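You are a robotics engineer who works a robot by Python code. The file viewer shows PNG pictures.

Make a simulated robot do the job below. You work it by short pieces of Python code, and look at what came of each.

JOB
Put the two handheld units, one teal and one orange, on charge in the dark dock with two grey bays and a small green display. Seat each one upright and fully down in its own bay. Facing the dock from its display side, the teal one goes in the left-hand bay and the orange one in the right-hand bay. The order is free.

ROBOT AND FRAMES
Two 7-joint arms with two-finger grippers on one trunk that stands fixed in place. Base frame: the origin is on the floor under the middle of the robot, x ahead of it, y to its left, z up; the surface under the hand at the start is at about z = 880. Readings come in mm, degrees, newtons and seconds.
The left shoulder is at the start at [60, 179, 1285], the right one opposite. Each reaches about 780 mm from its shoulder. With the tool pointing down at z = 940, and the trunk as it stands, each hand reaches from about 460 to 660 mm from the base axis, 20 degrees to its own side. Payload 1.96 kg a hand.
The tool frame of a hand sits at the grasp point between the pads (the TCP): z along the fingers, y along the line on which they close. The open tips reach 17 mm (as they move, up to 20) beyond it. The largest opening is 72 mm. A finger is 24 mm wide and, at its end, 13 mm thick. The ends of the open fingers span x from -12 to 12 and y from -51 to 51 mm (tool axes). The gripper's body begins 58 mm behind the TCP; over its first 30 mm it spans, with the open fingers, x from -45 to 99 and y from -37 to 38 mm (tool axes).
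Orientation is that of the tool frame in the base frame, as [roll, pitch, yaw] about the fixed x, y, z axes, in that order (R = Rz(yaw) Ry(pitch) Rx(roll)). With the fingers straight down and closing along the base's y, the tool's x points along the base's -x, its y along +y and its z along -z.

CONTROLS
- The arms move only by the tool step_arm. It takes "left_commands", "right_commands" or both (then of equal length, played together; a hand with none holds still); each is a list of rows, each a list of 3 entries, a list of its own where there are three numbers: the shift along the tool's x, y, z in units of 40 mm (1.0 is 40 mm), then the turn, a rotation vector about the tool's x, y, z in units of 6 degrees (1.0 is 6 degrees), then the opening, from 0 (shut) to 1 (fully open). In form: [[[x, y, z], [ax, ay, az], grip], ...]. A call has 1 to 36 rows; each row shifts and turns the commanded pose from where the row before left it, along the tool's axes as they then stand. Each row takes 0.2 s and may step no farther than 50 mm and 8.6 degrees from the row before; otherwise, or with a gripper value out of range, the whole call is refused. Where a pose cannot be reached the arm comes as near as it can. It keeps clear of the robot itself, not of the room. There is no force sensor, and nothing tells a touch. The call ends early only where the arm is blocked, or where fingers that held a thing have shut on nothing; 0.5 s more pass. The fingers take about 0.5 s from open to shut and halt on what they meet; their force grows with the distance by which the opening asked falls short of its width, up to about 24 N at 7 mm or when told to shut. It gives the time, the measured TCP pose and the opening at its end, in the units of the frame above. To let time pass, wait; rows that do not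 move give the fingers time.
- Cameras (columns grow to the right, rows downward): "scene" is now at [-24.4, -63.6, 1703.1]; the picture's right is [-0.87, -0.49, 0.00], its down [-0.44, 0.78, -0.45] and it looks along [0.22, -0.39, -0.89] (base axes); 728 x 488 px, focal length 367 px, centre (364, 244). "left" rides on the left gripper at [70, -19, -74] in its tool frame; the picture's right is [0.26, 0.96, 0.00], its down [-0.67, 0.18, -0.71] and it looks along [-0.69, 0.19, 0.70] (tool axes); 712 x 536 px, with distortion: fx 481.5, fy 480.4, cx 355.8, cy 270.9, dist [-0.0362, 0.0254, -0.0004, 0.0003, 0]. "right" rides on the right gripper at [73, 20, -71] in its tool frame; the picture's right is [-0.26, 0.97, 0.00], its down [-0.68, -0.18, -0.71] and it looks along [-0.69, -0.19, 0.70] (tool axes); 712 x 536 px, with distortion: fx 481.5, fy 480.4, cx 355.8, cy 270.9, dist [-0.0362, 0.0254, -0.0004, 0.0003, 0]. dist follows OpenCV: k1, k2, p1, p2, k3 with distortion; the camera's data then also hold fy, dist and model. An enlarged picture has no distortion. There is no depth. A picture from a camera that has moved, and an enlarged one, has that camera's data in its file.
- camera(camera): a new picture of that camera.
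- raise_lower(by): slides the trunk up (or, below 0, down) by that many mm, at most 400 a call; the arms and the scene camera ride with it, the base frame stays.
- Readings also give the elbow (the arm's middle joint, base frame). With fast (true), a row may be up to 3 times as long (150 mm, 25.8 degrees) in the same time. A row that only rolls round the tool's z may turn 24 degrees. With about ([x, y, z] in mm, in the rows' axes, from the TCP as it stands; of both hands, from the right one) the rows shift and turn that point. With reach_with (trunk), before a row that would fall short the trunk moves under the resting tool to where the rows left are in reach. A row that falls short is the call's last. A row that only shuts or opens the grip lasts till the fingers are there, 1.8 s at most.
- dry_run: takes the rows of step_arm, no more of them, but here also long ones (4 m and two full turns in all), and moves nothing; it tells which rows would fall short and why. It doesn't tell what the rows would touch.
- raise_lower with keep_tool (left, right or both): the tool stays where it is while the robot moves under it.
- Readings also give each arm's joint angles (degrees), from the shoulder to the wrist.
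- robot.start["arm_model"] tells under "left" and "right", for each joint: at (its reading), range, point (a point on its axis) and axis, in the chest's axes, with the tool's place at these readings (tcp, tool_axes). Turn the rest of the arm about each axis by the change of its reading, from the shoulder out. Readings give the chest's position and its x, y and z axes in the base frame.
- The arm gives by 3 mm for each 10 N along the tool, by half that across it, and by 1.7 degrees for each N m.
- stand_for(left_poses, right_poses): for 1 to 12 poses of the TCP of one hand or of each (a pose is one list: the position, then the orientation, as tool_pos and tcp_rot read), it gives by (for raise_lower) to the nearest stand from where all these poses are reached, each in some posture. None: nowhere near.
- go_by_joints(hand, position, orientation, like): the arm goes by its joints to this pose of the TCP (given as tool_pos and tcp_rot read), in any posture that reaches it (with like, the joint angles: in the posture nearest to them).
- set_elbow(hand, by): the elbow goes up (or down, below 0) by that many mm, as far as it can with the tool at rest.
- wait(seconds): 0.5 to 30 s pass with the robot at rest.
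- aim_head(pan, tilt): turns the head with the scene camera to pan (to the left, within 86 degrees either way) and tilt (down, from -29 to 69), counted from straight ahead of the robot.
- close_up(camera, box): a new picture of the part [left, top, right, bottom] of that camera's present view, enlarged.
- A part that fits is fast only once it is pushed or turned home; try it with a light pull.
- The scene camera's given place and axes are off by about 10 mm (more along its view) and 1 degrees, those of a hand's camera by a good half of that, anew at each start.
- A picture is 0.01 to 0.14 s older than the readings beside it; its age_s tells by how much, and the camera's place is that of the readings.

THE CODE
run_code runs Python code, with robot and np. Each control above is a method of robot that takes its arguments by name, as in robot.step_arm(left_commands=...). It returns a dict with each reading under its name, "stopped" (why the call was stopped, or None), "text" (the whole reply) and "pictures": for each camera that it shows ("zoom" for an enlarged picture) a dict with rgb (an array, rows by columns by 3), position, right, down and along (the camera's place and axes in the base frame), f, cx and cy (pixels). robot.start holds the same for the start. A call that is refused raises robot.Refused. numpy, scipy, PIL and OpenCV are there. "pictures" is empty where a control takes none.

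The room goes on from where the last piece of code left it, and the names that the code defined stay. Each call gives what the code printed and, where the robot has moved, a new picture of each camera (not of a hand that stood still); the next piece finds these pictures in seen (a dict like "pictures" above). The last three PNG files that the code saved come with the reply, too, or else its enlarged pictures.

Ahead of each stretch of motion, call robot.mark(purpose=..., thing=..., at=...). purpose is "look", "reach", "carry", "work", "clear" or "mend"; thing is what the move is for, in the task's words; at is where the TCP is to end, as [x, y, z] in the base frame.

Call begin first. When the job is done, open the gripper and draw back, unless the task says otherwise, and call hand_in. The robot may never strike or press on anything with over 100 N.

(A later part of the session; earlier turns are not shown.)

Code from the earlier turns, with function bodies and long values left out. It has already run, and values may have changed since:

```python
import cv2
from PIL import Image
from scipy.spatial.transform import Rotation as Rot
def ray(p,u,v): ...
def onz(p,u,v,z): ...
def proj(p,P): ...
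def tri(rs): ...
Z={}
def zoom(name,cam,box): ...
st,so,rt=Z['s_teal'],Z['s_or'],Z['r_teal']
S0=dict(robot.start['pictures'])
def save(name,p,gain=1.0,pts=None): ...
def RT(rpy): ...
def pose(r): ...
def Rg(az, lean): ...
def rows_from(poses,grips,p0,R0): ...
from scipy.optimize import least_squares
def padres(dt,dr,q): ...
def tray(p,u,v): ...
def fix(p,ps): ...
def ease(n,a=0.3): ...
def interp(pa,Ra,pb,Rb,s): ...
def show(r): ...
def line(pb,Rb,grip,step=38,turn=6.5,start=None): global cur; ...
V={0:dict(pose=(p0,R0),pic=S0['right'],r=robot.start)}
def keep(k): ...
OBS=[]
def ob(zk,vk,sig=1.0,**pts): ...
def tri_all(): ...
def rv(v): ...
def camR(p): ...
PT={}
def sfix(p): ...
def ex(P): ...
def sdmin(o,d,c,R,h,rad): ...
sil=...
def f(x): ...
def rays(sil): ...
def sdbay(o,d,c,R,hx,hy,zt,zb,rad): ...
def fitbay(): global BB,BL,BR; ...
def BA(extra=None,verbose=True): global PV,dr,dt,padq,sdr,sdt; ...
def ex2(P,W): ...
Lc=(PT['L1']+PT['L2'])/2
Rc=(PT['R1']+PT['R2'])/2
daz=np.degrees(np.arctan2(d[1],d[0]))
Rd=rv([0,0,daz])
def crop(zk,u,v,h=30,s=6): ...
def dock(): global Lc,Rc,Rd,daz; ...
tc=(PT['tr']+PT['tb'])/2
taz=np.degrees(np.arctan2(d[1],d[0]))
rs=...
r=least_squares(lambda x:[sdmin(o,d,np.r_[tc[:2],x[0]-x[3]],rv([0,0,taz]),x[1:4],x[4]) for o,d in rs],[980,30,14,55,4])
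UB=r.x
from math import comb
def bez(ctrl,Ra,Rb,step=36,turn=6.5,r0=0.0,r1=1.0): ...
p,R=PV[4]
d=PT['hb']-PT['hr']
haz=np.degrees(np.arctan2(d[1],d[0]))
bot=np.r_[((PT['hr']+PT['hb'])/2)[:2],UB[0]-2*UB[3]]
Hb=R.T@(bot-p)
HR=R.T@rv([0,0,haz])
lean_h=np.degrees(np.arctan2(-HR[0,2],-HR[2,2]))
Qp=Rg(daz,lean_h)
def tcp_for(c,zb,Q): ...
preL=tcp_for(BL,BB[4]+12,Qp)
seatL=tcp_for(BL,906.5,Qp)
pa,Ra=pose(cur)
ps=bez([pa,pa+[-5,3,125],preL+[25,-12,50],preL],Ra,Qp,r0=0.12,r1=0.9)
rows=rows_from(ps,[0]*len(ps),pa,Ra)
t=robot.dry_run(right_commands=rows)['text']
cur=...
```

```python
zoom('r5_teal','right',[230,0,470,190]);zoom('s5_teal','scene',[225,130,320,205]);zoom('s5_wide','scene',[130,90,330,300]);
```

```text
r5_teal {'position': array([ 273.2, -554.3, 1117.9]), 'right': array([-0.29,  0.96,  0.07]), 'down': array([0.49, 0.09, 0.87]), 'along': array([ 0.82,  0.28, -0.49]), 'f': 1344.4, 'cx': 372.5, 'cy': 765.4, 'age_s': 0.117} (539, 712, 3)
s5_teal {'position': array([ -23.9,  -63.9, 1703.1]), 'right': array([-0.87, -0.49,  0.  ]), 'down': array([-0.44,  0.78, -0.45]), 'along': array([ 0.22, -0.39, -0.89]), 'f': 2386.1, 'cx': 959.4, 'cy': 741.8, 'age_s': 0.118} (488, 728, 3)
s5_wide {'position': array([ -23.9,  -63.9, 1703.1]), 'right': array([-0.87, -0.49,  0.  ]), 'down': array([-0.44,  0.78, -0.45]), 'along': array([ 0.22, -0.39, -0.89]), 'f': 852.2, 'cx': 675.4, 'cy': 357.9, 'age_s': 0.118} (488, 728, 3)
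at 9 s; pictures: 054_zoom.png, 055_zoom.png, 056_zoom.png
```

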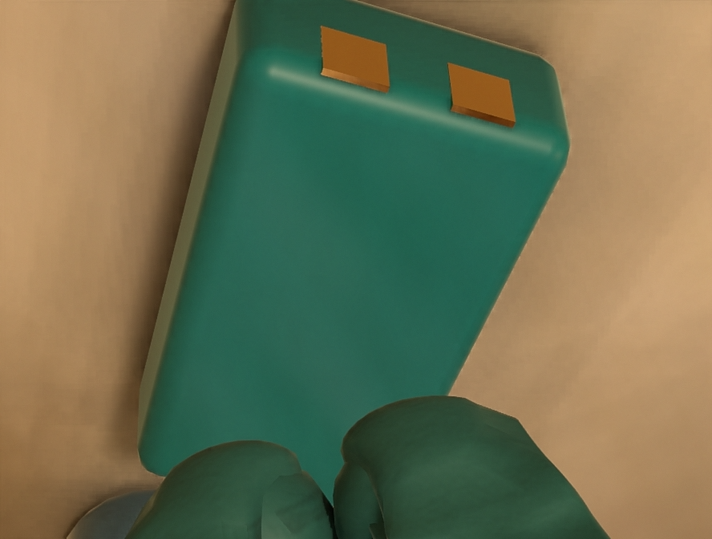

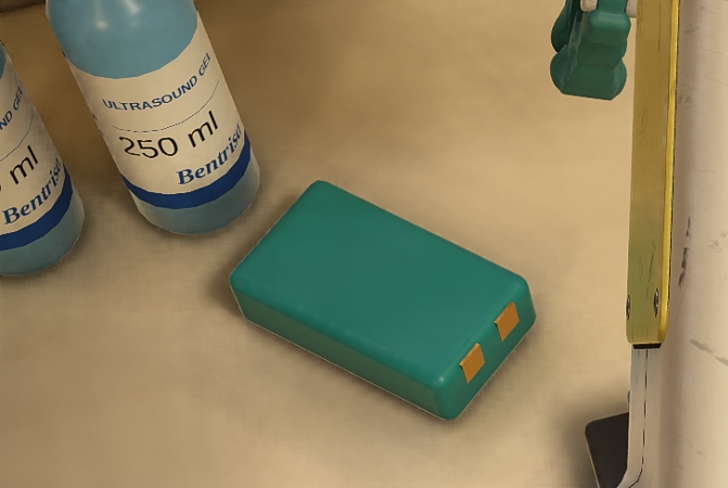

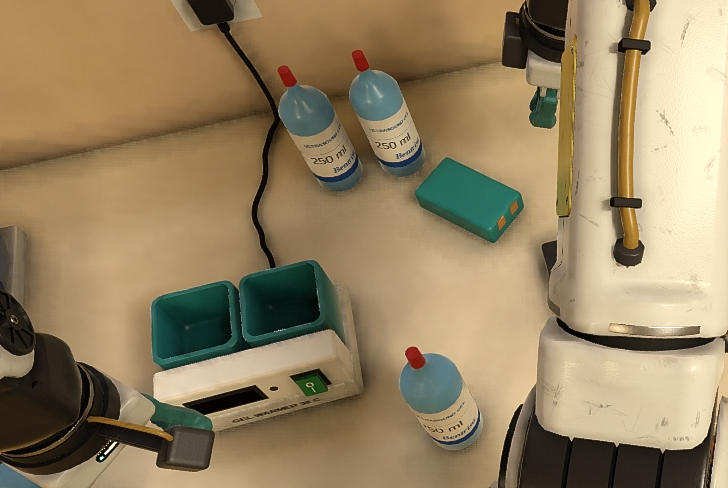

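```python
ob('r5_teal',5,c1=(321,26.5),c2=(387,45.5),c3=(449,63),c4=(510,80.5))
ob('s5_teal','s',c1=(520,318),c2=(502.5,339),c3=(485.5,361),c4=(468,383))
ob('g5_teal',5,1.5,bt2=(161,404.5),bt1=(282,442.5));ob('s_bot','s',1,bt2=(346,53),bt1=(138,97))
BA(ex2,False)
for n in('c1','c2','c3','c4','bt1','bt2','tr'):print(n,PT[n])
dock()
tc=(PT['tr']+PT['tb'])/2
rs=[ray(fix(Z[z],PV[k]),*uv) for z,k,l in sil for uv in l]
UB=least_squares(lambda x:[sdmin(o,d,np.r_[tc[:2],x[0]-x[3]],rv([0,0,taz]),x[1:4],x[4]) for o,d in rs],[980,30,14,55,4]).x;ZT=UB[0]-2*UB[3];print(UB,'table',ZT)
silT=[('r5_teal',5,[(225,32),(185,200),(150,355),(139,440),(150,472),(400,15),(500,45),(556,68),(569,140),(530,238),(470,357)]),('s5_teal','s',[(270,229),(320,181),(380,208),(480,254),(532,295),(495,372),(448,420),(400,397),(300,349),(231,280)])]
rs=rays(silT)
def Rlie(az,pitch=0): # unit axes: x red->black, y front, z top
    return rv([0,0,az])@rv([0,pitch,0])@np.array([[0,0,1],[-1,0,0],[0,-1,0.]])
r=least_squares(lambda x:[sdmin(o,d,x[:3],Rlie(x[3],x[4]),UB[1:4],UB[4]) for o,d in rs],[470,-460,887,0,0]);print(r.x,r.fun);LY=r.x
Ru=Rlie(LY[3]);print(np.linalg.det(Ru))
for n in('bt1','bt2','c1','c4'):print(n,Ru.T@(PT[n]-LY[:3]))
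w=sfix(Z['s5_wide'])
print('b3',onz(w,412,352,PT['bt1'][2]),'warmer',onz(w,363,392,ZT),onz(w,347,287,ZT+15),'wall',onz(w,100,149,ZT),onz(w,480,65,ZT))
s=sfix(S0['scene']);print('edge',onz(s,100,355,ZT),onz(s,600,213,ZT),'ster',onz(s,452,112,ZT),onz(s,497,188,ZT))
print('orange',onz(sfix(so),342,165,PT['tr'][2]),onz(sfix(so),405,118,PT['tr'][2]))
c=fix(V[1]['pic'],PV[1]);print('cable',[onz(c,*uv,ZT+3)[:2] for uv in[(320,60),(280,100),(268,170),(220,232)]])
o,d=ray(fix(Z['r4_bot'],PV[4]),150,390);print('bottle r',np.cross(np.r_[(PT['bt2']-o)[:2],0],np.r_[d[:2],0]/np.linalg.norm(d[:2])))
```

```text
cost 13.093615561848754 dt [-7.92  1.12 -5.1 ] [1.18 0.38 3.55] dr [ 0.34 -0.21  0.04] [0.12 0.11 0.03] pad [  4.99   1.32 -14.61  28.95] scene [ -2.34  -1.31 -12.4 ] [0.15 0.67 0.45]
[]
c1 [ 411.39 -506.18  893.23]
c2 [ 411.88 -493.89  893.24]
c3 [ 412.64 -481.83  892.64]
c4 [ 413.32 -469.61  892.29]
bt1 [ 634.02 -451.84 1043.01]
bt2 [ 581.34 -505.65 1043.13]
tr [ 464.21 -576.23  988.24]
45.030014026384706
[ -0.11   7.18  40.45  24.03 942.32 909.17   4.83] [-0.25  0.11  0.36 -0.2   0.38  0.74 -0.21 -0.38 -0.59 -0.26 -0.25 -0.25
  0.26  0.27  0.27 -0.05 -0.17  0.43  1.12  0.87  0.42 -0.06 -0.02  0.19
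 -0.3   0.04 -0.19 -0.76 -0.55 -0.44  0.06 -0.04  0.24  0.24  0.12 -0.73
 -0.02  0.02 -0.24 -0.14  0.02 -0.07] [0.07 0.09 0.11 0.13 0.28 0.4  0.51]
[ 285.47 -486.27  911.15] [ 216.   -555.82  911.15]
[984.52  30.91  14.53  54.58   3.05] table 875.37240273074
[ 468.51 -489.91  889.27   -1.98    2.49] [ 1.23  0.95  0.2   0.69  0.57 -0.28 -0.46  0.1   0.2   0.6   1.19  0.39
 -0.47 -0.1   0.34  0.46  0.33  0.36  0.65  1.27 -0.77]
0.9999999999999999
bt1 [ -43.77 -153.74  164.09]
bt2 [  11.83 -153.87  113.31]
c1 [ 18.23  -3.96 -56.53]
c4 [-18.38  -3.02 -55.86]
b3 [ 324.99 -251.83 1043.01] warmer [ 432.63 -237.31  875.37] [ 517.86 -326.71  890.37] wall [ 913.63 -343.9   875.37] [ 588.58 -681.18  875.37]
edge [534.98  78.18 875.37] [-333.6  -805.39  875.37] ster [ 144.17 -954.56  875.37] [ -70.3  -751.34  875.37]
orange [ 103.84 -711.12  988.24] [  94.2  -737.91  988.24]
cable [array([ 287.62, -557.02]), array([ 303.99, -588.19]), array([ 349.37, -615.72]), array([ 392.27, -674.42])]
bottle r [  0.     0.   -29.01]
at 9 s; pictures: none, as the robot has not moved
```

```python
p,R=PV[5]
for uv in[(561,95),(613,100)]:
    o,d=ray(sfix(Z['s5_teal']),*uv);o=R.T@(o-p);d=R.T@d
    print('tip',[o+d*(y-o[1])/d[1] for y in(4,10)])
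c=fix(V[1]['pic'],PV[1]);M=(BL+BR)/2
print('dock left edge',[Rd.T@(onz(c,*uv,904)-M) for uv in[(562,60),(614,2),(330,61),(358,75)]])
print('dock right',[Rd.T@(onz(sfix(Z['s_dock']),*uv,904)-M) for uv in[(495,357),(396,109)]])
w=sfix(Z['s5_wide']);h=fix(V[5]['pic'],PV[5])
print('cup',tri([ray(w,318,261),ray(h,567,272)]),tri([ray(w,330,320),ray(h,689,238)]))
def grip_pose(cen,az,t,along=14,h=29):
    u=rv([0,0,az])[:,0]
    return np.r_[np.array(cen[:2])+u[:2]*along,ZT+h],Rg(az,-t)
def stand_pose(B,az,t,along=14,h=29):
    u=rv([0,0,az])[:,0]
    return np.r_[np.array(B)-u[:2]*(h-16),ZT+55.4+along],Rg(az,90-t)
pa,Ra=pose(cur)
for A_,azA,B_,azB,t in[((430,-445),48,(445,-505),20,35),((430,-445),40,(445,-505),25,35),((430,-445),55,(450,-505),10,35),((430,-445),48,(445,-505),30,40),((430,-445),35,(440,-495),35,35),((430,-445),48,(445,-505),20,30)]:
    g1=grip_pose(LY,-2.5,0,0,26);g1b=grip_pose(A_,azA,0,0,26);g2=grip_pose(A_,azA,t);s2=stand_pose(B_,azB,t)
    Q3=Rg(azB-90,5);g3=np.r_[B_,ZT+85]
    ps=[(g1[0]+[0,0,50],g1[1]),g1,g1b,g2,(s2[0]+[0,0,15],s2[1]),s2,(s2[0]-45*s2[1][:,2],s2[1]),(g3+[0,0,65],Q3),(g3,Q3),(np.r_[BL[:2],1050],Rg(45,5))]
    print(A_,azA,B_,azB,t,robot.dry_run(right_commands=rows_from(ps,[1]*len(ps),pa,Ra))['text'])
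```

```text
tip [array([-7.49,  4.  , 32.24]), array([-8.19, 10.  , 25.5 ])]
tip [array([10.67,  4.  , 30.74]), array([ 9.78, 10.  , 24.02])]
dock left edge [array([106.13,  19.91,  -7.15]), array([106.74,  52.06,  -7.15]), array([  1.36, -38.81,  -7.15]), array([ 17.66, -38.38,  -7.15])]
dock right [array([-107.97,   76.93,   -7.15]), array([-108.19,  -38.31,   -7.15])]
cup (array([ 514.99, -314.07,  963.86]), [np.float64(1.871007113406578), np.float64(1.8710071134065474)]) (array([ 458.52, -264.6 ,  966.39]), [np.float64(1.231554781057133), np.float64(1.2315547810572194)])
(430, -445) 48 (445, -505) 20 35 every row is in reach
(430, -445) 40 (445, -505) 25 35 right hand would fall short: row 4 (row 4: joint 6 at its end (1 is at the shoulder); short by 2.0 mm and 3.0 degrees; another posture of the arm reaches the last pose; with reach_with the robot looks for a place from which the rows are in reach)
(430, -445) 55 (450, -505) 10 35 every row is in reach
(430, -445) 48 (445, -505) 30 40 every row is in reach
(430, -445) 35 (440, -495) 35 35 right hand would fall short: row 4 (row 4: joint 6 at its end (1 is at the shoulder); short by 3.0 mm and 7.0 degrees; another posture of the arm reaches the last pose; with reach_with the robot looks for a place from which the rows are in reach)
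(430, -445) 48 (445, -505) 20 30 every row is in reach
at 9 s; pictures: scene
```

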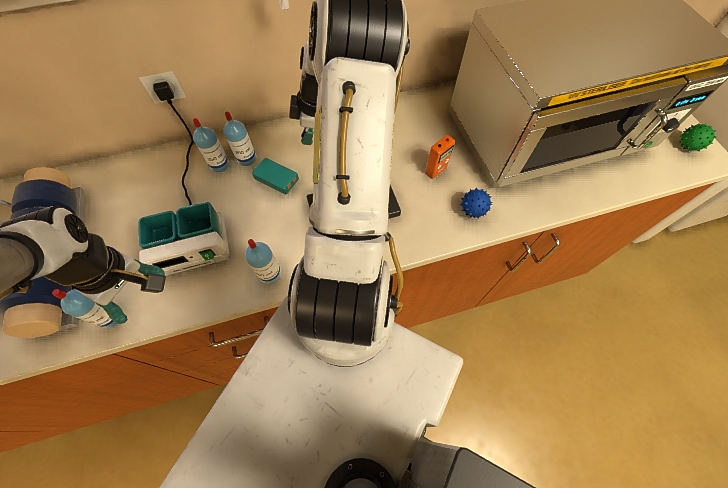

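```python
def ex3(P,W): return np.r_[ex2(P,W),(P['tr'][2]-993.5)/1.0]
BA(ex3,False);dock()
tc=(PT['tr']+PT['tb'])/2
rs=[ray(fix(Z[z],PV[k]),*uv) for z,k,l in sil for uv in l]
UB=np.r_[least_squares(lambda x:[sdmin(o,d,np.r_[tc[:2],x[0]-x[3]],rv([0,0,taz]),x[1:4],4.3) for o,d in rs],[980,30,14,55]).x,4.3];ZT=UB[0]-2*UB[3];print(UB,'table',ZT)
rs=rays(silT)
r=least_squares(lambda x:[sdmin(o,d,x[:3],Rlie(x[3],x[4]),UB[1:4],UB[4]) for o,d in rs],[470,-460,887,0,0]);print(r.x,r.fun);LY=r.x
zoom('s5_wrist','scene',[265,10,365,160]);zoom('s5_left','scene',[0,190,180,330])
p,R=PV[5];q=sfix(Z['s5_wrist'])
save('w',Z['s5_wrist'],1.3,[proj(q,p+R@np.array([x,y,z])) for z in(-58,-88,-118,-188) for x,y in((-45,0),(-45,-37),(0,-37),(0,0))])
save('wl',Z['s5_left'],1.3)
```

```text
cost 14.009861667860786 dt [-8.65  0.93 -9.65] [1.05 0.35 1.15] dr [ 0.38 -0.22  0.03] [0.12 0.11 0.03] pad [  4.94   1.31 -19.74  28.66] scene [ -1.67  -2.82 -11.21] [0.21 0.67 0.46]
[]
45.0267986832075
[ -0.07   7.13  40.36  23.98 947.29 914.27   4.89] [-0.25  0.11  0.36 -0.2   0.38  0.73 -0.18 -0.35 -0.56 -0.25 -0.25 -0.24
  0.27  0.27  0.27 -0.06 -0.18  0.35  1.03  0.86  0.43 -0.06 -0.02  0.18
 -0.31  0.04 -0.19 -0.74 -0.53 -0.43  0.07 -0.03  0.25  0.25  0.12 -0.73
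 -0.    0.02 -0.25 -0.13  0.02 -0.07] [0.07 0.09 0.11 0.13 0.28 0.4  0.5 ]
[ 285.45 -486.56  916.26] [ 216.18 -555.89  916.26]
[989.75  31.12  14.71  54.83   4.3 ] table 880.0921599701943
[ 467.64 -490.37  894.49   -1.95    2.21] [ 1.14  0.9   0.19  0.59  0.63 -0.3  -0.47  0.13  0.13  0.6   1.11  0.24
 -0.3  -0.08  0.43  0.41  0.23  0.46  0.63  1.3  -0.71]
s5_wrist {'position': array([ -23.9,  -63.9, 1703.1]), 'right': array([-0.87, -0.49,  0.  ]), 'down': array([-0.44,  0.78, -0.45]), 'along': array([ 0.22, -0.39, -0.89]), 'f': 1193.1, 'cx': 523.4, 'cy': 761.3, 'age_s': 0.118} (488, 728, 3)
s5_left {'position': array([ -23.9,  -63.9, 1703.1]), 'right': array([-0.87, -0.49,  0.  ]), 'down': array([-0.44,  0.78, -0.45]), 'along': array([ 0.22, -0.39, -0.89]), 'f': 1278.3, 'cx': 1268.8, 'cy': 188.2, 'age_s': 0.118} (488, 728, 3)
at 9 s; pictures: w.png, wl.png
```

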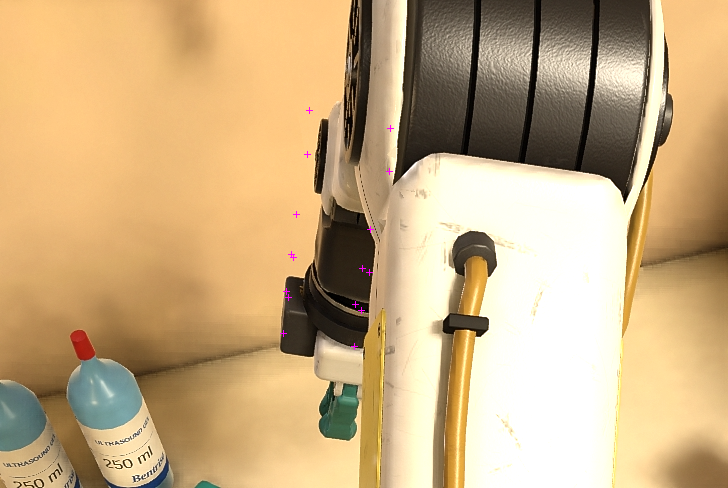

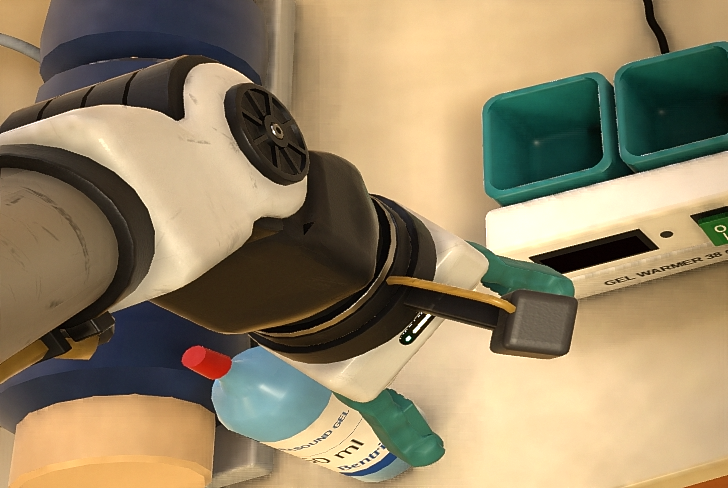

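```python
robot.mark(purpose='mend',thing='teal handheld unit',at=[466.,-490.,908.])
line([465,-490.3,958],Rg(-2,0),1);keep(6)
zoom('r6_teal','right',[140,0,560,316]);
```

```text
None 11.5 [464.9, -491.4, 958.7] [-180.0, -0.2, 177.7] gap 71.9 [36.3, 69.6, -2.1, 65.9, 2.7, 44.4, -36.8] chest [2.7, -1.4, 1284.6] left [396.8, -70.3, 1120.6]
r6_teal {'position': array([ 392.2, -469.5, 1028.2]), 'right': array([ 0.3 ,  0.95, -0.  ]), 'down': array([ 0.67, -0.21,  0.71]), 'along': array([ 0.68, -0.21, -0.7 ]), 'f': 806.9, 'cx': 366.0, 'cy': 461.1, 'age_s': 0.135} (539, 712, 3)
at 12 s; pictures: scene, right, 068_zoom.png
```

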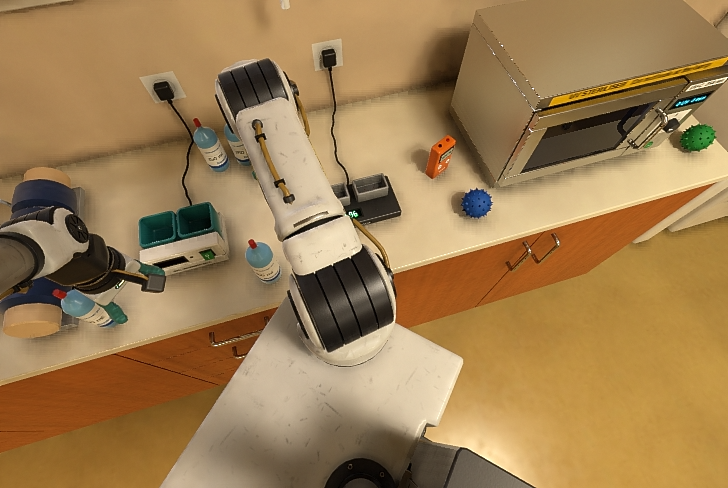

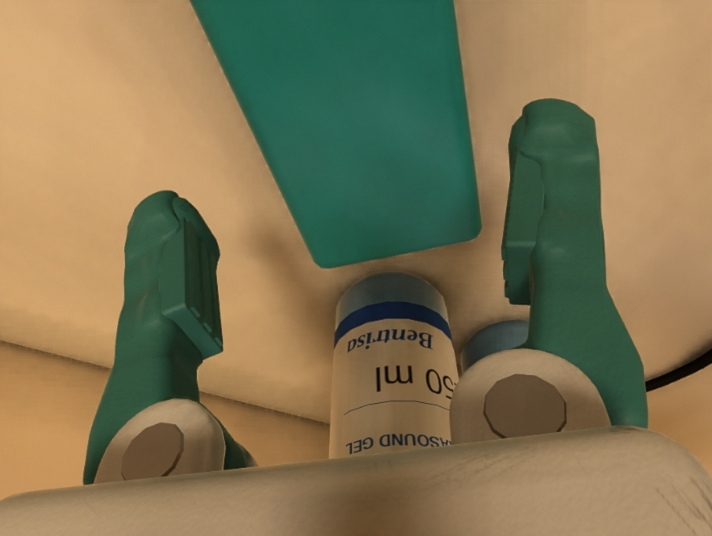

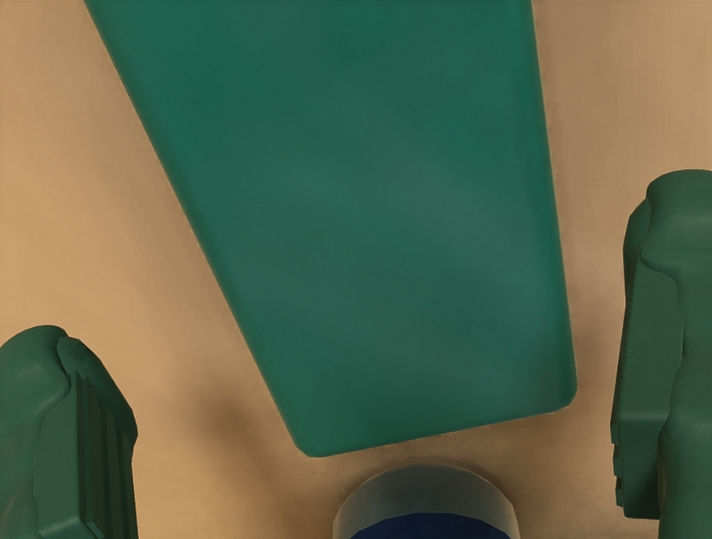

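```python
def edge(zk,uv,n,h=8,col='teal'):
    im=Z[zk]['rgb'].astype(np.float32);n=np.array(n,float);n/=np.linalg.norm(n);t=np.array([-n[1],n[0]])
    from scipy.ndimage import map_coordinates
    s=np.arange(-h,h+.01,.25);ch=im[...,0] if col=='teal' else im[...,2]
    pr=np.mean([map_coordinates(ch,[uv[1]+s*n[1]+k*t[1],uv[0]+s*n[0]+k*t[0]],order=1) for k in(-2,-1,0,1,2)],0)
    g=np.abs(np.convolve(np.gradient(pr),np.ones(5),'same'));return np.array(uv)+n*s[g.argmax()]
PV[6]=V[6]['pose']
e=[edge('r6_teal',uv,(1,-.48)) for uv in[(94,20),(142,120),(200,240),(258,360),(287,420)]]+[edge('r6_teal',uv,(1,-.12)) for uv in[(535,20),(546,120),(560,240),(574,360)]]+[edge('r6_teal',uv,(.2,1)) for uv in[(350,452),(450,432),(540,413)]]
print(np.array(e).ravel())
r6=[ray(fix(Z['r6_teal'],PV[6]),*uv) for uv in e];r5=rays(silT)
def f(x):
    h=np.r_[x[5],x[6],x[7]];R=Rlie(x[3],x[4])
    return np.r_[[sdmin(o,d,x[:3],R,h,4.3)/.1 for o,d in r6],[sdmin(o+(x[8:11] if i<11 else x[11:14]),d,x[:3],R,h,4.3)/.3 for i,(o,d) in enumerate(r5)],x[8:14]/1.0,(h-UB[1:4])/.5,(x[2]-ZT-16)/1]
r=least_squares(f,np.r_[LY,UB[1:4],np.zeros(6)]);print(r.x,r.fun);LY=r.x[:5];HU=r.x[5:8]
p,R=PV[6];print('in tool',R.T@(LY[:3]-p))
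zoom('s6_dock','scene',[320,160,420,230]);
```

```text
[ 92.65  20.65 140.2  120.87 197.52 241.19 254.62 361.62 283.62 421.62
 533.01  20.24 545.26 120.09 559.75 240.03 574.25 359.97 349.9  451.51
 449.95 431.75 540.15 413.74]
[ 468.01 -489.98  895.61   -2.03    0.75   31.63   14.57   54.16    0.92
    0.59   -0.1     1.03    0.03    0.83] [-1.51 -0.81 -0.15  1.19  0.91 -0.4  -0.08  0.03  0.17  0.29  0.23 -0.26
  1.66  1.17 -0.82 -0.   -0.82  0.12 -0.38  0.53 -0.75  0.65  1.35  2.21
 -2.2  -2.02  2.03  0.86  0.01 -2.19 -1.01  3.29 -1.34  0.92  0.59 -0.1
  1.03  0.03  0.83  1.03 -0.27 -1.33 -0.49]
in tool [-3.27  1.54 63.08]
s6_dock {'position': array([ -22.6,  -63.6, 1703.1]), 'right': array([-0.87, -0.49,  0.  ]), 'down': array([-0.44,  0.78, -0.45]), 'along': array([ 0.22, -0.39, -0.89]), 'f': 2556.6, 'cx': 322.2, 'cy': 585.6, 'age_s': 0.135} (488, 728, 3)
at 12 s; pictures: 070_zoom.png
```

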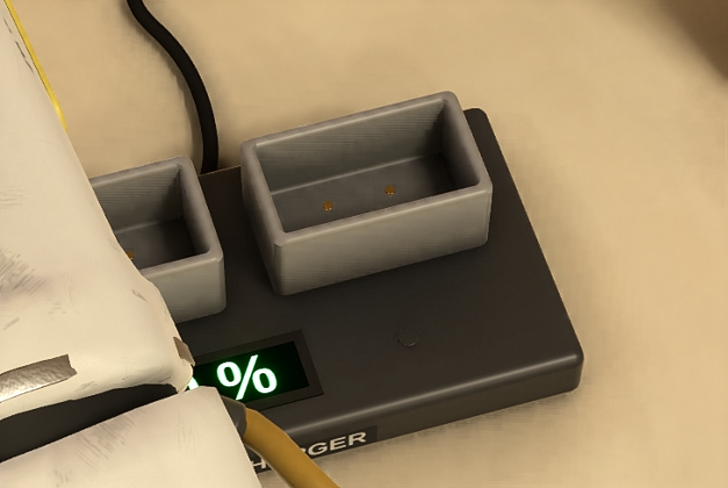

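```python
robot.mark(purpose='mend',thing='teal handheld unit',at=[468.,-490.,907.])
line([468,-490,906.5],Rg(-2,0),1,step=14);keep(7)
zoom('r7','right',[100,60,620,450])
cur=robot.step_arm(right_commands=[[[0,0,0],[0,0,0],0]]);show(cur);keep(8)
zoom('r8','right',[100,60,620,450]);
```

```text
None 13.1 [467.3, -489.1, 905.2] [-179.9, 0.3, 178.4] gap 71.9 [36.4, 79.1, -1.7, 58.3, 2.6, 42.1, -37.1] chest [2.7, -1.4, 1284.7] left [396.9, -70.3, 1120.6]
r7 {'position': array([ 393.4, -467.1,  975.9]), 'right': array([ 0.29,  0.96, -0.  ]), 'down': array([ 0.66, -0.2 ,  0.72]), 'along': array([ 0.69, -0.21, -0.69]), 'f': 651.9, 'cx': 350.3, 'cy': 291.0, 'age_s': 0.14} (539, 712, 3)
None 14.2 [468.6, -489.2, 906.0] [-179.9, 0.4, 178.4] gap 69.3 [36.5, 79.1, -1.7, 58.1, 2.6, 42.4, -37.1] chest [2.6, -1.1, 1284.7] left [396.9, -70.1, 1120.5]
r8 {'position': array([ 395.2, -467.7,  976.1]), 'right': array([0.29, 0.96, 0.  ]), 'down': array([ 0.66, -0.2 ,  0.72]), 'along': array([ 0.69, -0.21, -0.69]), 'f': 651.9, 'cx': 350.3, 'cy': 291.0, 'age_s': 0.11} (539, 712, 3)
at 14 s; pictures: scene, right, 073_zoom.png, 076_zoom.png
```

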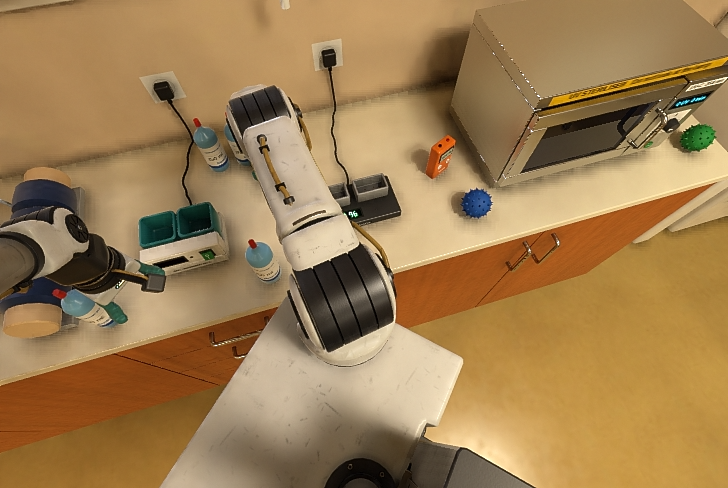

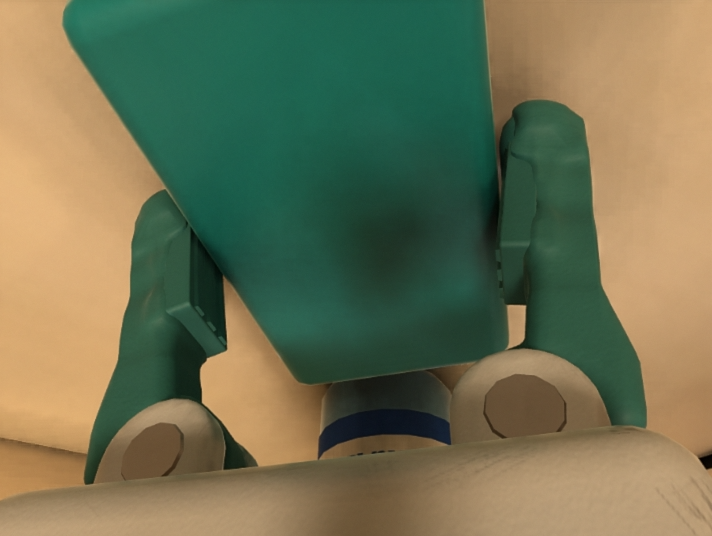

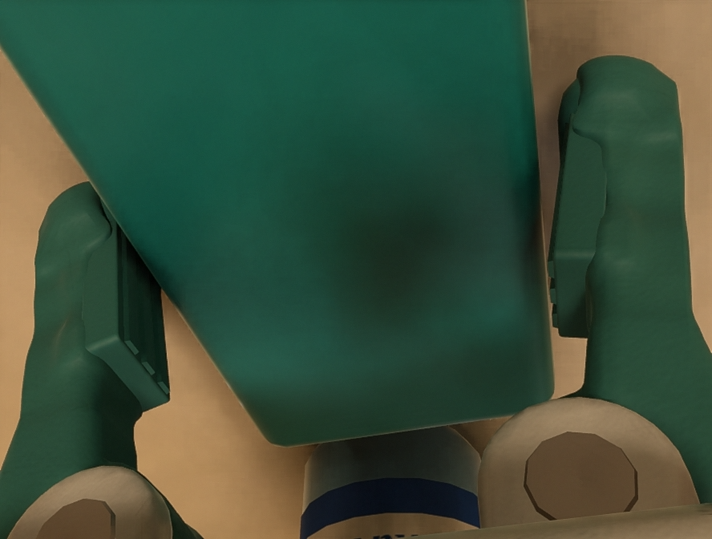

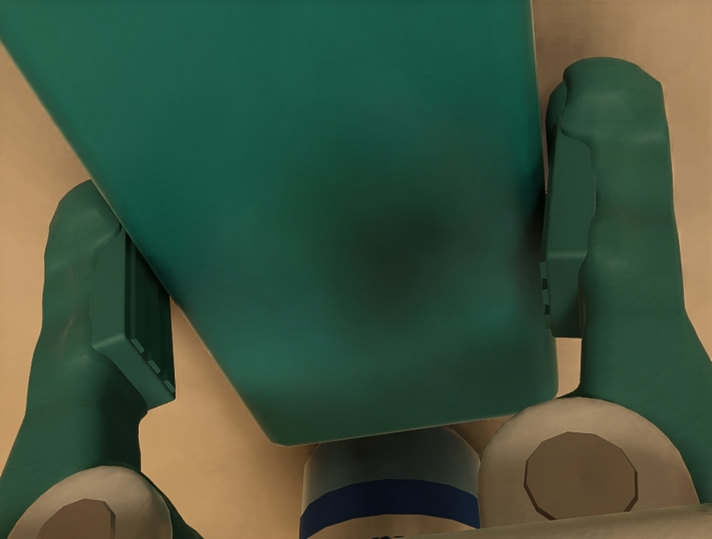

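```python
A_=(424,-428);azA=54;B_=(447,-503);azB=20;T=32
pa,Ra=pose(cur);e=np.r_[A_,911.5]
ps=bez([pa,pa+[-3,2,18],e+[8,-12,8],e],Ra,Rg(azA,0),step=14,turn=6,r0=0.05)
g2=grip_pose(A_,azA,T,17,32);s2=stand_pose(B_,azB,T,17,32);Q3=Rg(azB-90,5);g3=np.r_[B_,ZT+85]
more=[g2,(s2[0]+[0,0,15],s2[1]),s2,(s2[0]-45*s2[1][:,2],s2[1]),(g3+[0,0,65],Q3),(g3,Q3),(np.r_[BL[:2],1050],Rg(45,5))]
t=robot.dry_run(right_commands=rows_from(ps+more,[0]*40,pa,Ra))['text'];print(len(ps),t)
if 'every row' in t:
    robot.mark(purpose='mend',thing='teal handheld unit',at=[424.,-428.,906.])
    cur=robot.step_arm(right_commands=rows_from(ps,[0]*40,pa,Ra));show(cur);keep(9)
    zoom('r9','right',[100,60,620,450])
```

```text
17 every row is in reach
None 17.9 [424.1, -427.6, 911.6] [179.8, 0.0, -126.1] gap 69.3 [40.4, 66.7, 7.7, 85.4, -14.9, 28.9, -78.1] chest [2.7, -1.3, 1284.6] left [396.0, -69.1, 1120.8]
r9 {'position': array([ 364.8, -475.3,  983.4]), 'right': array([-0.63,  0.78,  0.  ]), 'down': array([0.55, 0.44, 0.71]), 'along': array([ 0.56,  0.45, -0.7 ]), 'f': 651.9, 'cx': 350.3, 'cy': 291.0, 'age_s': 0.123} (539, 712, 3)
at 18 s; pictures: scene, right, 081_zoom.png
```

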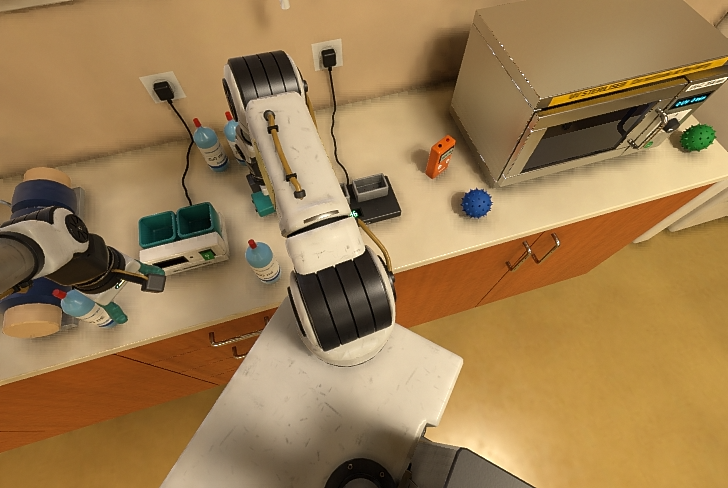

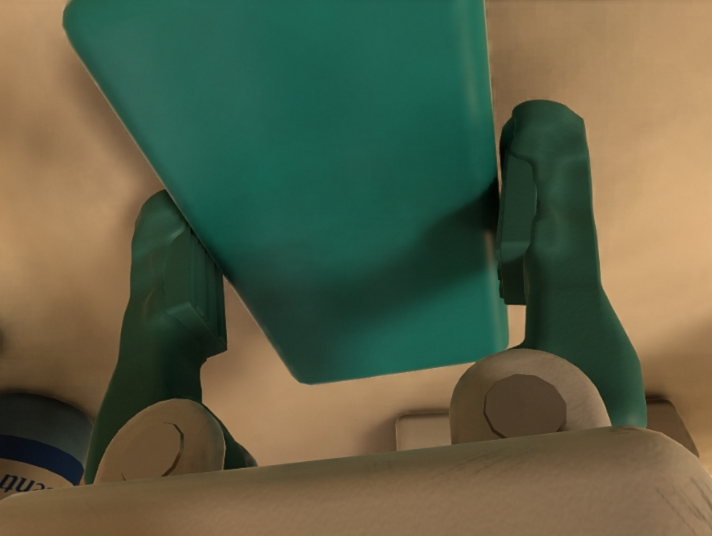

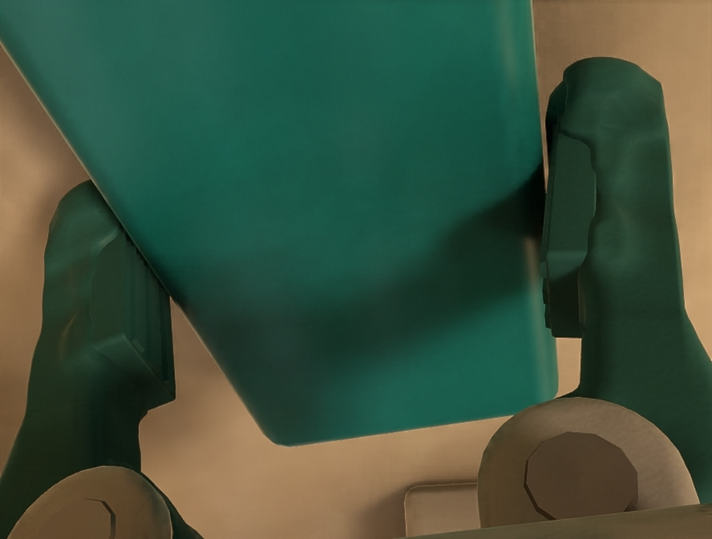

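```python
pa,Ra=pose(cur);AL=14;HH=34.7;T=33
g2=grip_pose(A_,azA,T,AL,HH)
dn=np.r_[pa[:2],906.0]
ps=[((pa+dn)/2,Ra),(dn,Ra),(dn,Ra),(dn,Ra)];gs=[0,0,0,1]
b=bez([dn,dn+[0,0,9],g2[0]+[-2,-3,3],g2[0]],Ra,g2[1],step=10,turn=6,r0=0.1)
ps+=b;gs+=[1]*len(b)
robot.mark(purpose='mend',thing='teal handheld unit',at=list(map(float,g2[0])))
cur=robot.step_arm(right_commands=rows_from(ps,gs,pa,Ra));show(cur);keep(10)
```

```text
None 21.2 [433.1, -419.8, 914.4] [-179.9, -33.1, -125.9] gap 71.9 [9.1, 75.3, -15.1, 75.6, -23.2, 44.6, -49.9] chest [3.0, -0.9, 1284.1] left [395.9, -69.0, 1120.8]
at 21 s; pictures: scene, right
```

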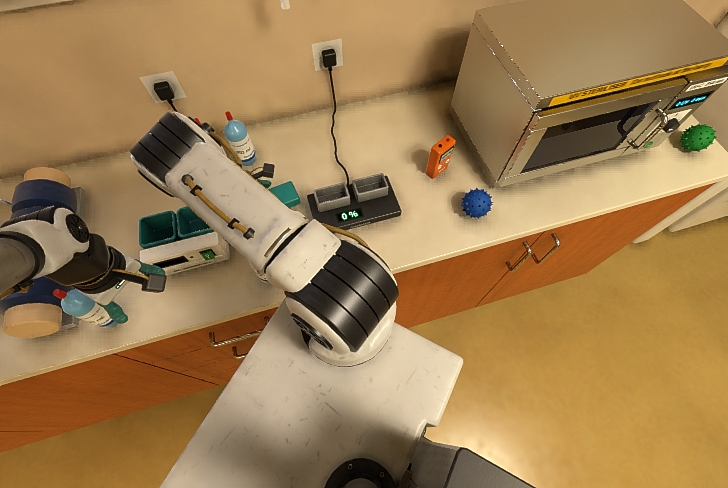

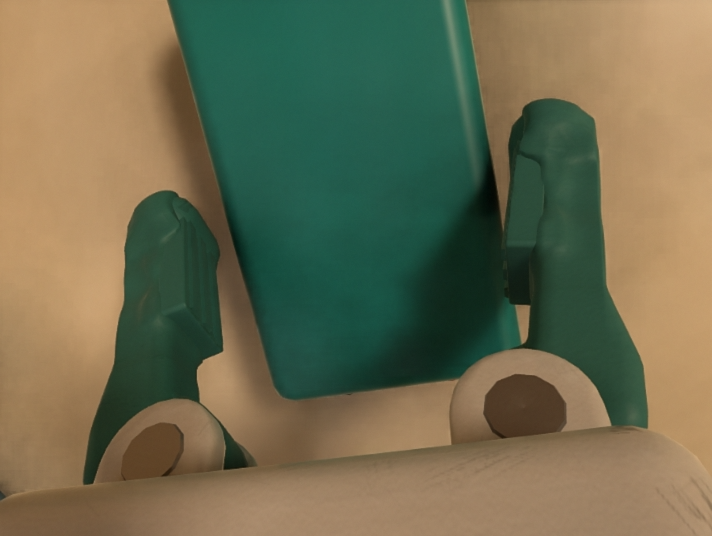

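```python
zoom('r10','right',[110,20,620,420])
robot.mark(purpose='mend',thing='teal handheld unit',at=list(map(float,g2[0])))
cur=robot.step_arm(right_commands=[[[0,0,0],[0,0,0],0]]);show(cur);keep(11)
zoom('r11','right',[110,20,620,420]);zoom('s11_dock','scene',[260,150,410,245]);
```

```text
r10 {'position': array([ 403. , -425.1, 1013.6]), 'right': array([-0.65,  0.74, -0.14]), 'down': array([0.71, 0.67, 0.23]), 'along': array([ 0.27,  0.05, -0.96]), 'f': 639.8, 'cx': 343.6, 'cy': 337.9, 'age_s': 0.134} (539, 712, 3)
None 22.5 [431.8, -419.3, 915.4] [179.8, -33.1, -125.9] gap 65.4 [9.2, 75.3, -15.0, 75.4, -23.2, 44.9, -50.1] chest [2.7, -0.8, 1284.2] left [395.8, -69.0, 1120.8]
r11 {'position': array([ 401.7, -424.8, 1014.9]), 'right': array([-0.65,  0.74, -0.14]), 'down': array([0.71, 0.67, 0.23]), 'along': array([ 0.27,  0.05, -0.96]), 'f': 639.8, 'cx': 343.6, 'cy': 337.9, 'age_s': 0.138} (539, 712, 3)
s11_dock {'position': array([ -22.9,  -62.6, 1703.2]), 'right': array([-0.87, -0.49,  0.  ]), 'down': array([-0.44,  0.78, -0.45]), 'along': array([ 0.22, -0.39, -0.89]), 'f': 1779.8, 'cx': 504.7, 'cy': 469.7, 'age_s': 0.139} (488, 728, 3)
at 23 s; pictures: scene, right, 086_zoom.png, 089_zoom.png, 090_zoom.png
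```

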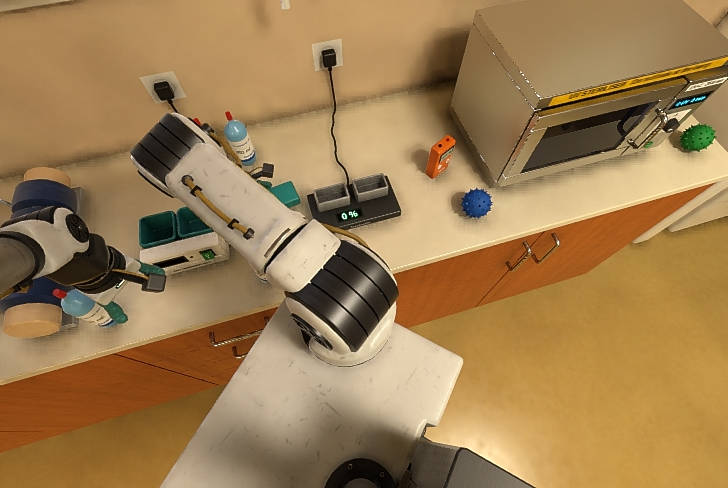

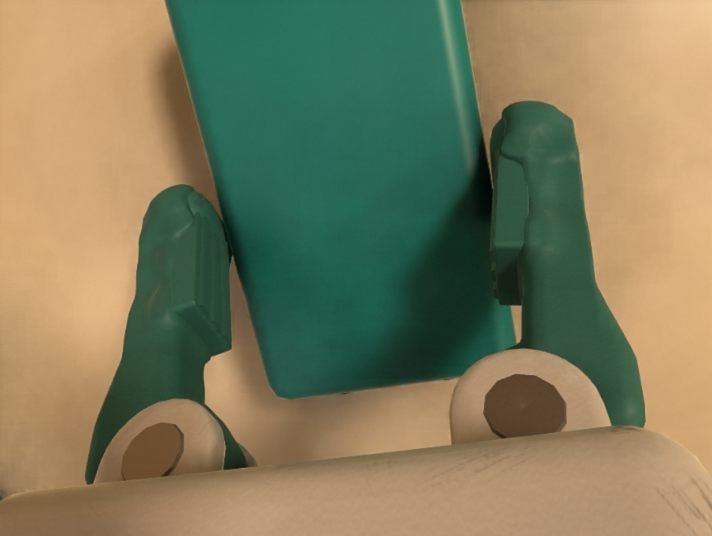

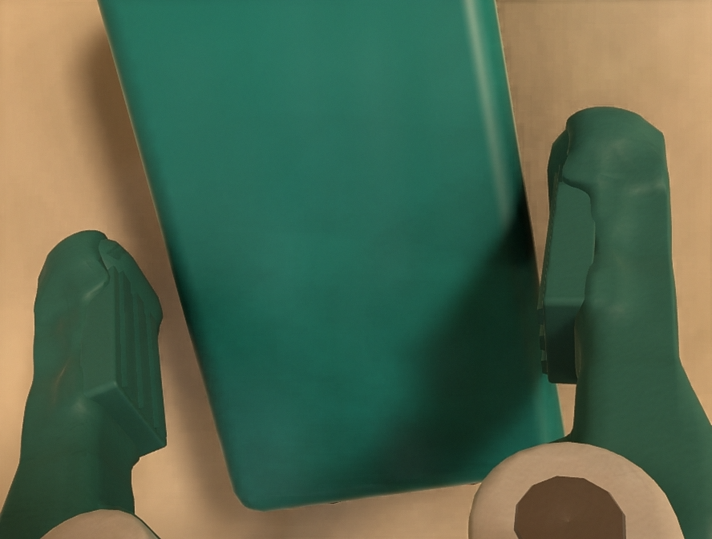

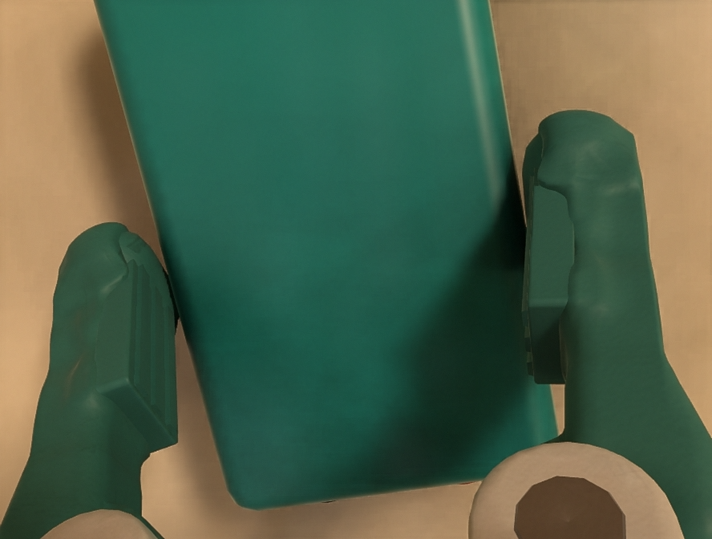

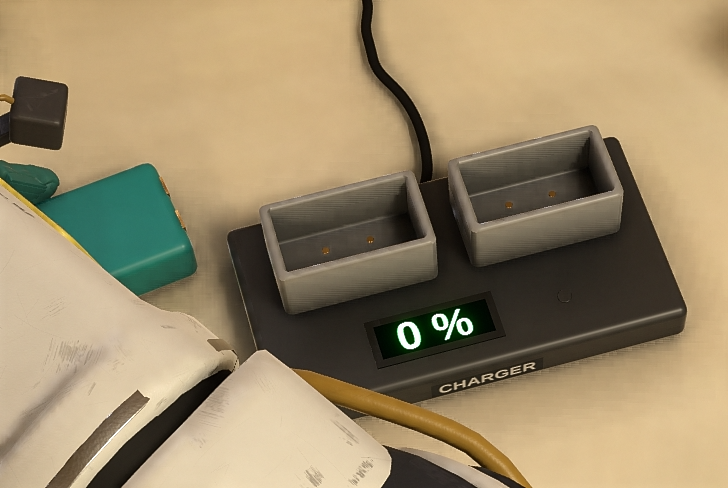

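```python
HU=np.array([31.4,14.7,54.7])
def fit_held(zk,k,e,c0,R0_):
    rs=[tray(Z[zk],*uv) for uv in e];rs=[(o,d/np.linalg.norm(d)) for o,d in rs]
    r=least_squares(lambda x:np.r_[[sdmin(o,d,c0+x[:3],R0_@rv(x[3:]),HU,4.3)/.15 for o,d in rs],x[:3]/3,x[3:]/[5,.5,.5]],np.zeros(6))
    print('shift',r.x,r.fun[:len(e)]);return c0+r.x[:3],R0_@rv(r.x[3:])
def edges11(zk): return [edge(zk,uv,(1,-.26)) for uv in[(100,20),(126,120),(152,215),(198,380),(222,470)]]+[edge(zk,uv,(1,-.14)) for uv in[(492,20),(504,100),(513,160),(555,420)]]+[edge(zk,uv,(.12,1)) for uv in[(280,507),(380,494),(460,484)]]
pa,Ra=pose(cur);e11=edges11('r11');print(np.array(e11).ravel())
Hc,HRu=Ra.T@(np.r_[424.1,-427.6,895.6]-pa),Ra.T@Rlie(54,0.7)
print(Hc);fit_held('r11',11,e11,Hc,HRu);Hc[1]=0
HRu=Rg(54,-33.1).T@Rlie(54,0.5)
ref=np.array([0,HU[1],-HU[2]]) # bottom front edge
Href=Hc+HRu@ref
e0=pa+Ra@Href;e1=np.r_[B_,ZT+5]+rv([0,0,azB])[:,0]*HU[1]
ps=[]
for s in ease(21,0.25):
    w=min(1,s/0.85);w=w*w*(3-2*w)*.5+w*.5
    Q=Rlie(54+(azB-54)*w,0.5-90.5*s)@HRu.T
    e=e0+(e1-e0)*w+[0,0,7*np.sin(np.pi*min(1,s)**.6)]
    ps.append((e-Q@Href,Q))
import itertools
def boxpts(lo,hi,n=4): return np.array(list(itertools.product(*[np.linspace(a,b,n) for a,b in zip(lo,hi)])))
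GP=np.vstack([boxpts((62,0,-105),(104,40,-58)),boxpts((-45,-42,-118),(45,42,-58)),boxpts((-20,-55,-75),(20,55,-45)),boxpts((-12,-55,-45),(12,55,17)),boxpts((-40,-40,-230),(40,40,-118))])
def dbox(P,c,R,h):
    q=np.abs((P-c)@R)-h;return (np.linalg.norm(np.maximum(q,0),axis=1)+np.minimum(q.max(1),0)).min()
M=(BL+BR)/2
OB={'dock':(np.r_[(M+Rd@[0,19,0])[:2],896],Rd,[108,59,16]),'bays':(np.r_[M[:2],930],Rd,[90,25,18]),'b2':(np.r_[PT['bt2'][:2],965],np.eye(3),[27,27,85]),'b1':(np.r_[PT['bt1'][:2],965],np.eye(3),[27,27,85]),'b3':(np.r_[325,-252,965],np.eye(3),[27,27,85]),'warm':(np.r_[540,-215,927],Rd,[95,65,47]),'table':(np.r_[300,-500,830],Rd,[900,400,50]),'ster':(np.r_[-140,-1030,1030],Rd,[250,160,160])}
def clear(ps,pts=None):
    P=np.vstack([p+(GP if pts is None else pts)@R.T for p,R in ps]);return {k:round(dbox(P,c,R,np.array(h))) for k,(c,R,h) in OB.items()}
c1=clear(ps);c2=clear(ps[1:],Hc+boxpts(-HU,HU)@HRu.T);print(c1,c2,ps[-1][0])
rows=rows_from(ps,[0]*40,pa,Ra);t=robot.dry_run(right_commands=rows)['text'];print(t,max(np.linalg.norm(r[1])*6 for r in rows))
if 'every row' in t and min(c1.values())>=10:
    robot.mark(purpose='mend',thing='teal handheld unit',at=list(map(float,ps[-1][0]-[0,0,5])))
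    cur=robot.step_arm(right_commands=rows);show(cur);keep(12);zoom('r12','right',[110,20,620,420])
```

```text
[ 98.79  20.31 127.21 119.69 152.97 214.75 197.27 380.19 222.   470.
 490.51  20.21 503.5  100.07 513.25 159.97 555.5  419.93 279.94 506.5
 379.94 493.5  460.03 484.25]
[-1.4   1.29 22.73]
shift [ 2.63 -0.71  1.23  0.59  0.35  0.42] [ 0.79 -0.64 -0.51  0.36  0.05 -0.16 -0.07 -0.01  0.28 -0.81 -0.44  1.19]
{'dock': -9, 'bays': -5, 'b2': 44, 'b1': 85, 'b3': 93, 'warm': 30, 'table': 14, 'ster': 308} {'dock': 22, 'bays': 41, 'b2': 36, 'b1': 89, 'b3': 120, 'warm': 81, 'table': 4, 'ster': 511} [ 428.3  -509.81  950.86]
every row is in reach 6.5616483150171225
at 23 s; pictures: scene
```

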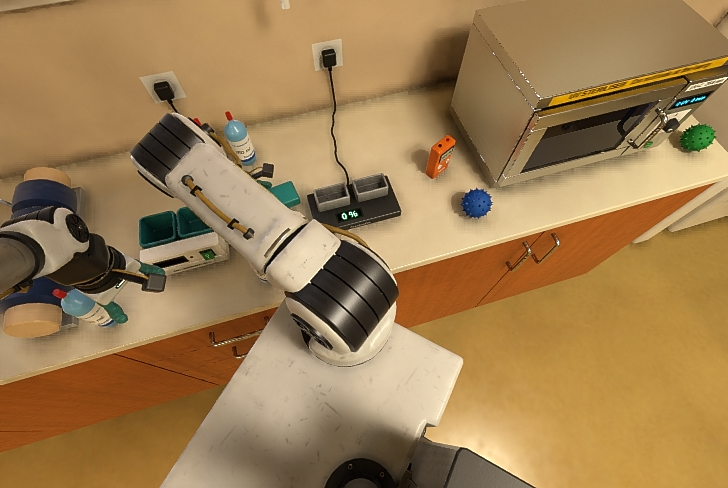

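```python
def slocal(zk,pts):
    q=sfix(Z[zk]);d=np.array([np.array(uv)-proj(q,PT[n]) for n,uv in pts.items()]);print('px off',d.ravel());q['cx']+=d[:,0].mean();q['cy']+=d[:,1].mean();return q
q=slocal('s11_dock',dict(L2=(326,251),L1=(371,241),R2=(510,205),R1=(552,195.5),led=(564,297)))
es=[edge('s11_dock',uv,n,5) for uv,n in[((70,195),(.4,1)),((130,169),(.4,1)),((160,287),(.4,1)),((185,278),(.4,1)),((194,250),(1,-.3)),((153,167),(1,-.8))]]
rs=[ray(q,*uv) for uv in es]
r=least_squares(lambda x:[sdmin(o,d,np.r_[x,895.6],Rlie(54,.5),HU,4.3) for o,d in rs],[424,-428]);print(r.x,r.fun,Ra.T@(np.r_[r.x,895.6]-pa))
e9=[edge('r9',uv,(1,-.7)) for uv in[(30,88),(80,162),(200,338),(245,405)]]+[edge('r9',uv,(1,0)) for uv in[(533,30),(540,130),(556,360)]]+[edge('r9',uv,(.12,1)) for uv in[(320,441),(400,429),(490,417)]]
c9,R9=fit_held('r9',9,e9,np.array([0,0,10.]),Rg(0,0).T@Rlie(0,0.3));print(c9)
def standpath(B_,azB,hov=5):
    Href=Hc+HRu@ref;e0=pa+Ra@Href;e1=np.r_[B_,ZT+hov]+rv([0,0,azB])[:,0]*HU[1];ps=[]
    for s in ease(21,0.25):
        w=min(1,s/0.8);w=w*w*(3-2*w)*.5+w*.5
        Q=Rlie(54+(azB-54)*s,0.5-90.5*s)@HRu.T
        ps.append((e0+(e1-e0)*w+[0,0,7*np.sin(np.pi*min(1,s)**.6)]-Q@Href,Q))
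    return ps
for B_,azB in[((455,-530),25),((455,-530),30),((460,-540),22),((450,-535),28)]:
    ps=standpath(B_,azB);s2=(ps[-1][0]-[0,0,5],ps[-1][1]);Q3=Rg(azB-90,8);g3=np.r_[B_,ZT+82]
    more=[s2,(s2[0]-45*s2[1][:,2],s2[1]),(g3-65*Q3[:,2],Q3),(g3,Q3),(g3+[-10,5,60],Q3),(np.r_[BL[:2],1050],Rg(45,8))]
    print(B_,azB,clear(ps+more[:4]),clear(ps[1:],Hc+boxpts(-HU,HU)@HRu.T),robot.dry_run(right_commands=rows_from(ps+more,[0]*40,pa,Ra))['text'])
```

```text
px off [-3.19  2.6  -2.06  3.2   0.53  0.07 -0.12  0.86  0.21  1.77]
[ 423.15 -429.18] [-0.15 -0.37 -0.32 -0.23  0.23 -0.23] [ 0.14  1.13 23.73]
shift [ 1.92  0.67 -0.09 -0.31  0.32  0.07] [ 0.03  0.04 -0.49  0.45 -2.33  3.09 -0.71 -0.1   0.02  0.01]
[1.92 0.67 9.91]
(455, -530) 25 {'dock': 16, 'bays': 19, 'b2': 39, 'b1': 82, 'b3': 93, 'warm': 30, 'table': 9, 'ster': 254} {'dock': 21, 'bays': 41, 'b2': 29, 'b1': 83, 'b3': 121, 'warm': 82, 'table': 4, 'ster': 500} every row is in reach
(455, -530) 30 {'dock': 28, 'bays': 35, 'b2': 40, 'b1': 84, 'b3': 93, 'warm': 30, 'table': 9, 'ster': 250} {'dock': 21, 'bays': 41, 'b2': 31, 'b1': 84, 'b3': 120, 'warm': 82, 'table': 4, 'ster': 502} every row is in reach
(460, -540) 22 {'dock': 19, 'bays': 20, 'b2': 36, 'b1': 80, 'b3': 93, 'warm': 30, 'table': 9, 'ster': 254} {'dock': 21, 'bays': 41, 'b2': 25, 'b1': 80, 'b3': 121, 'warm': 82, 'table': 4, 'ster': 495} every row is in reach
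(450, -535) 28 {'dock': 23, 'bays': 28, 'b2': 42, 'b1': 84, 'b3': 93, 'warm': 30, 'table': 9, 'ster': 244} {'dock': 20, 'bays': 41, 'b2': 34, 'b1': 87, 'b3': 120, 'warm': 82, 'table': 4, 'ster': 494} every row is in reach
at 23 s; pictures: scene
```

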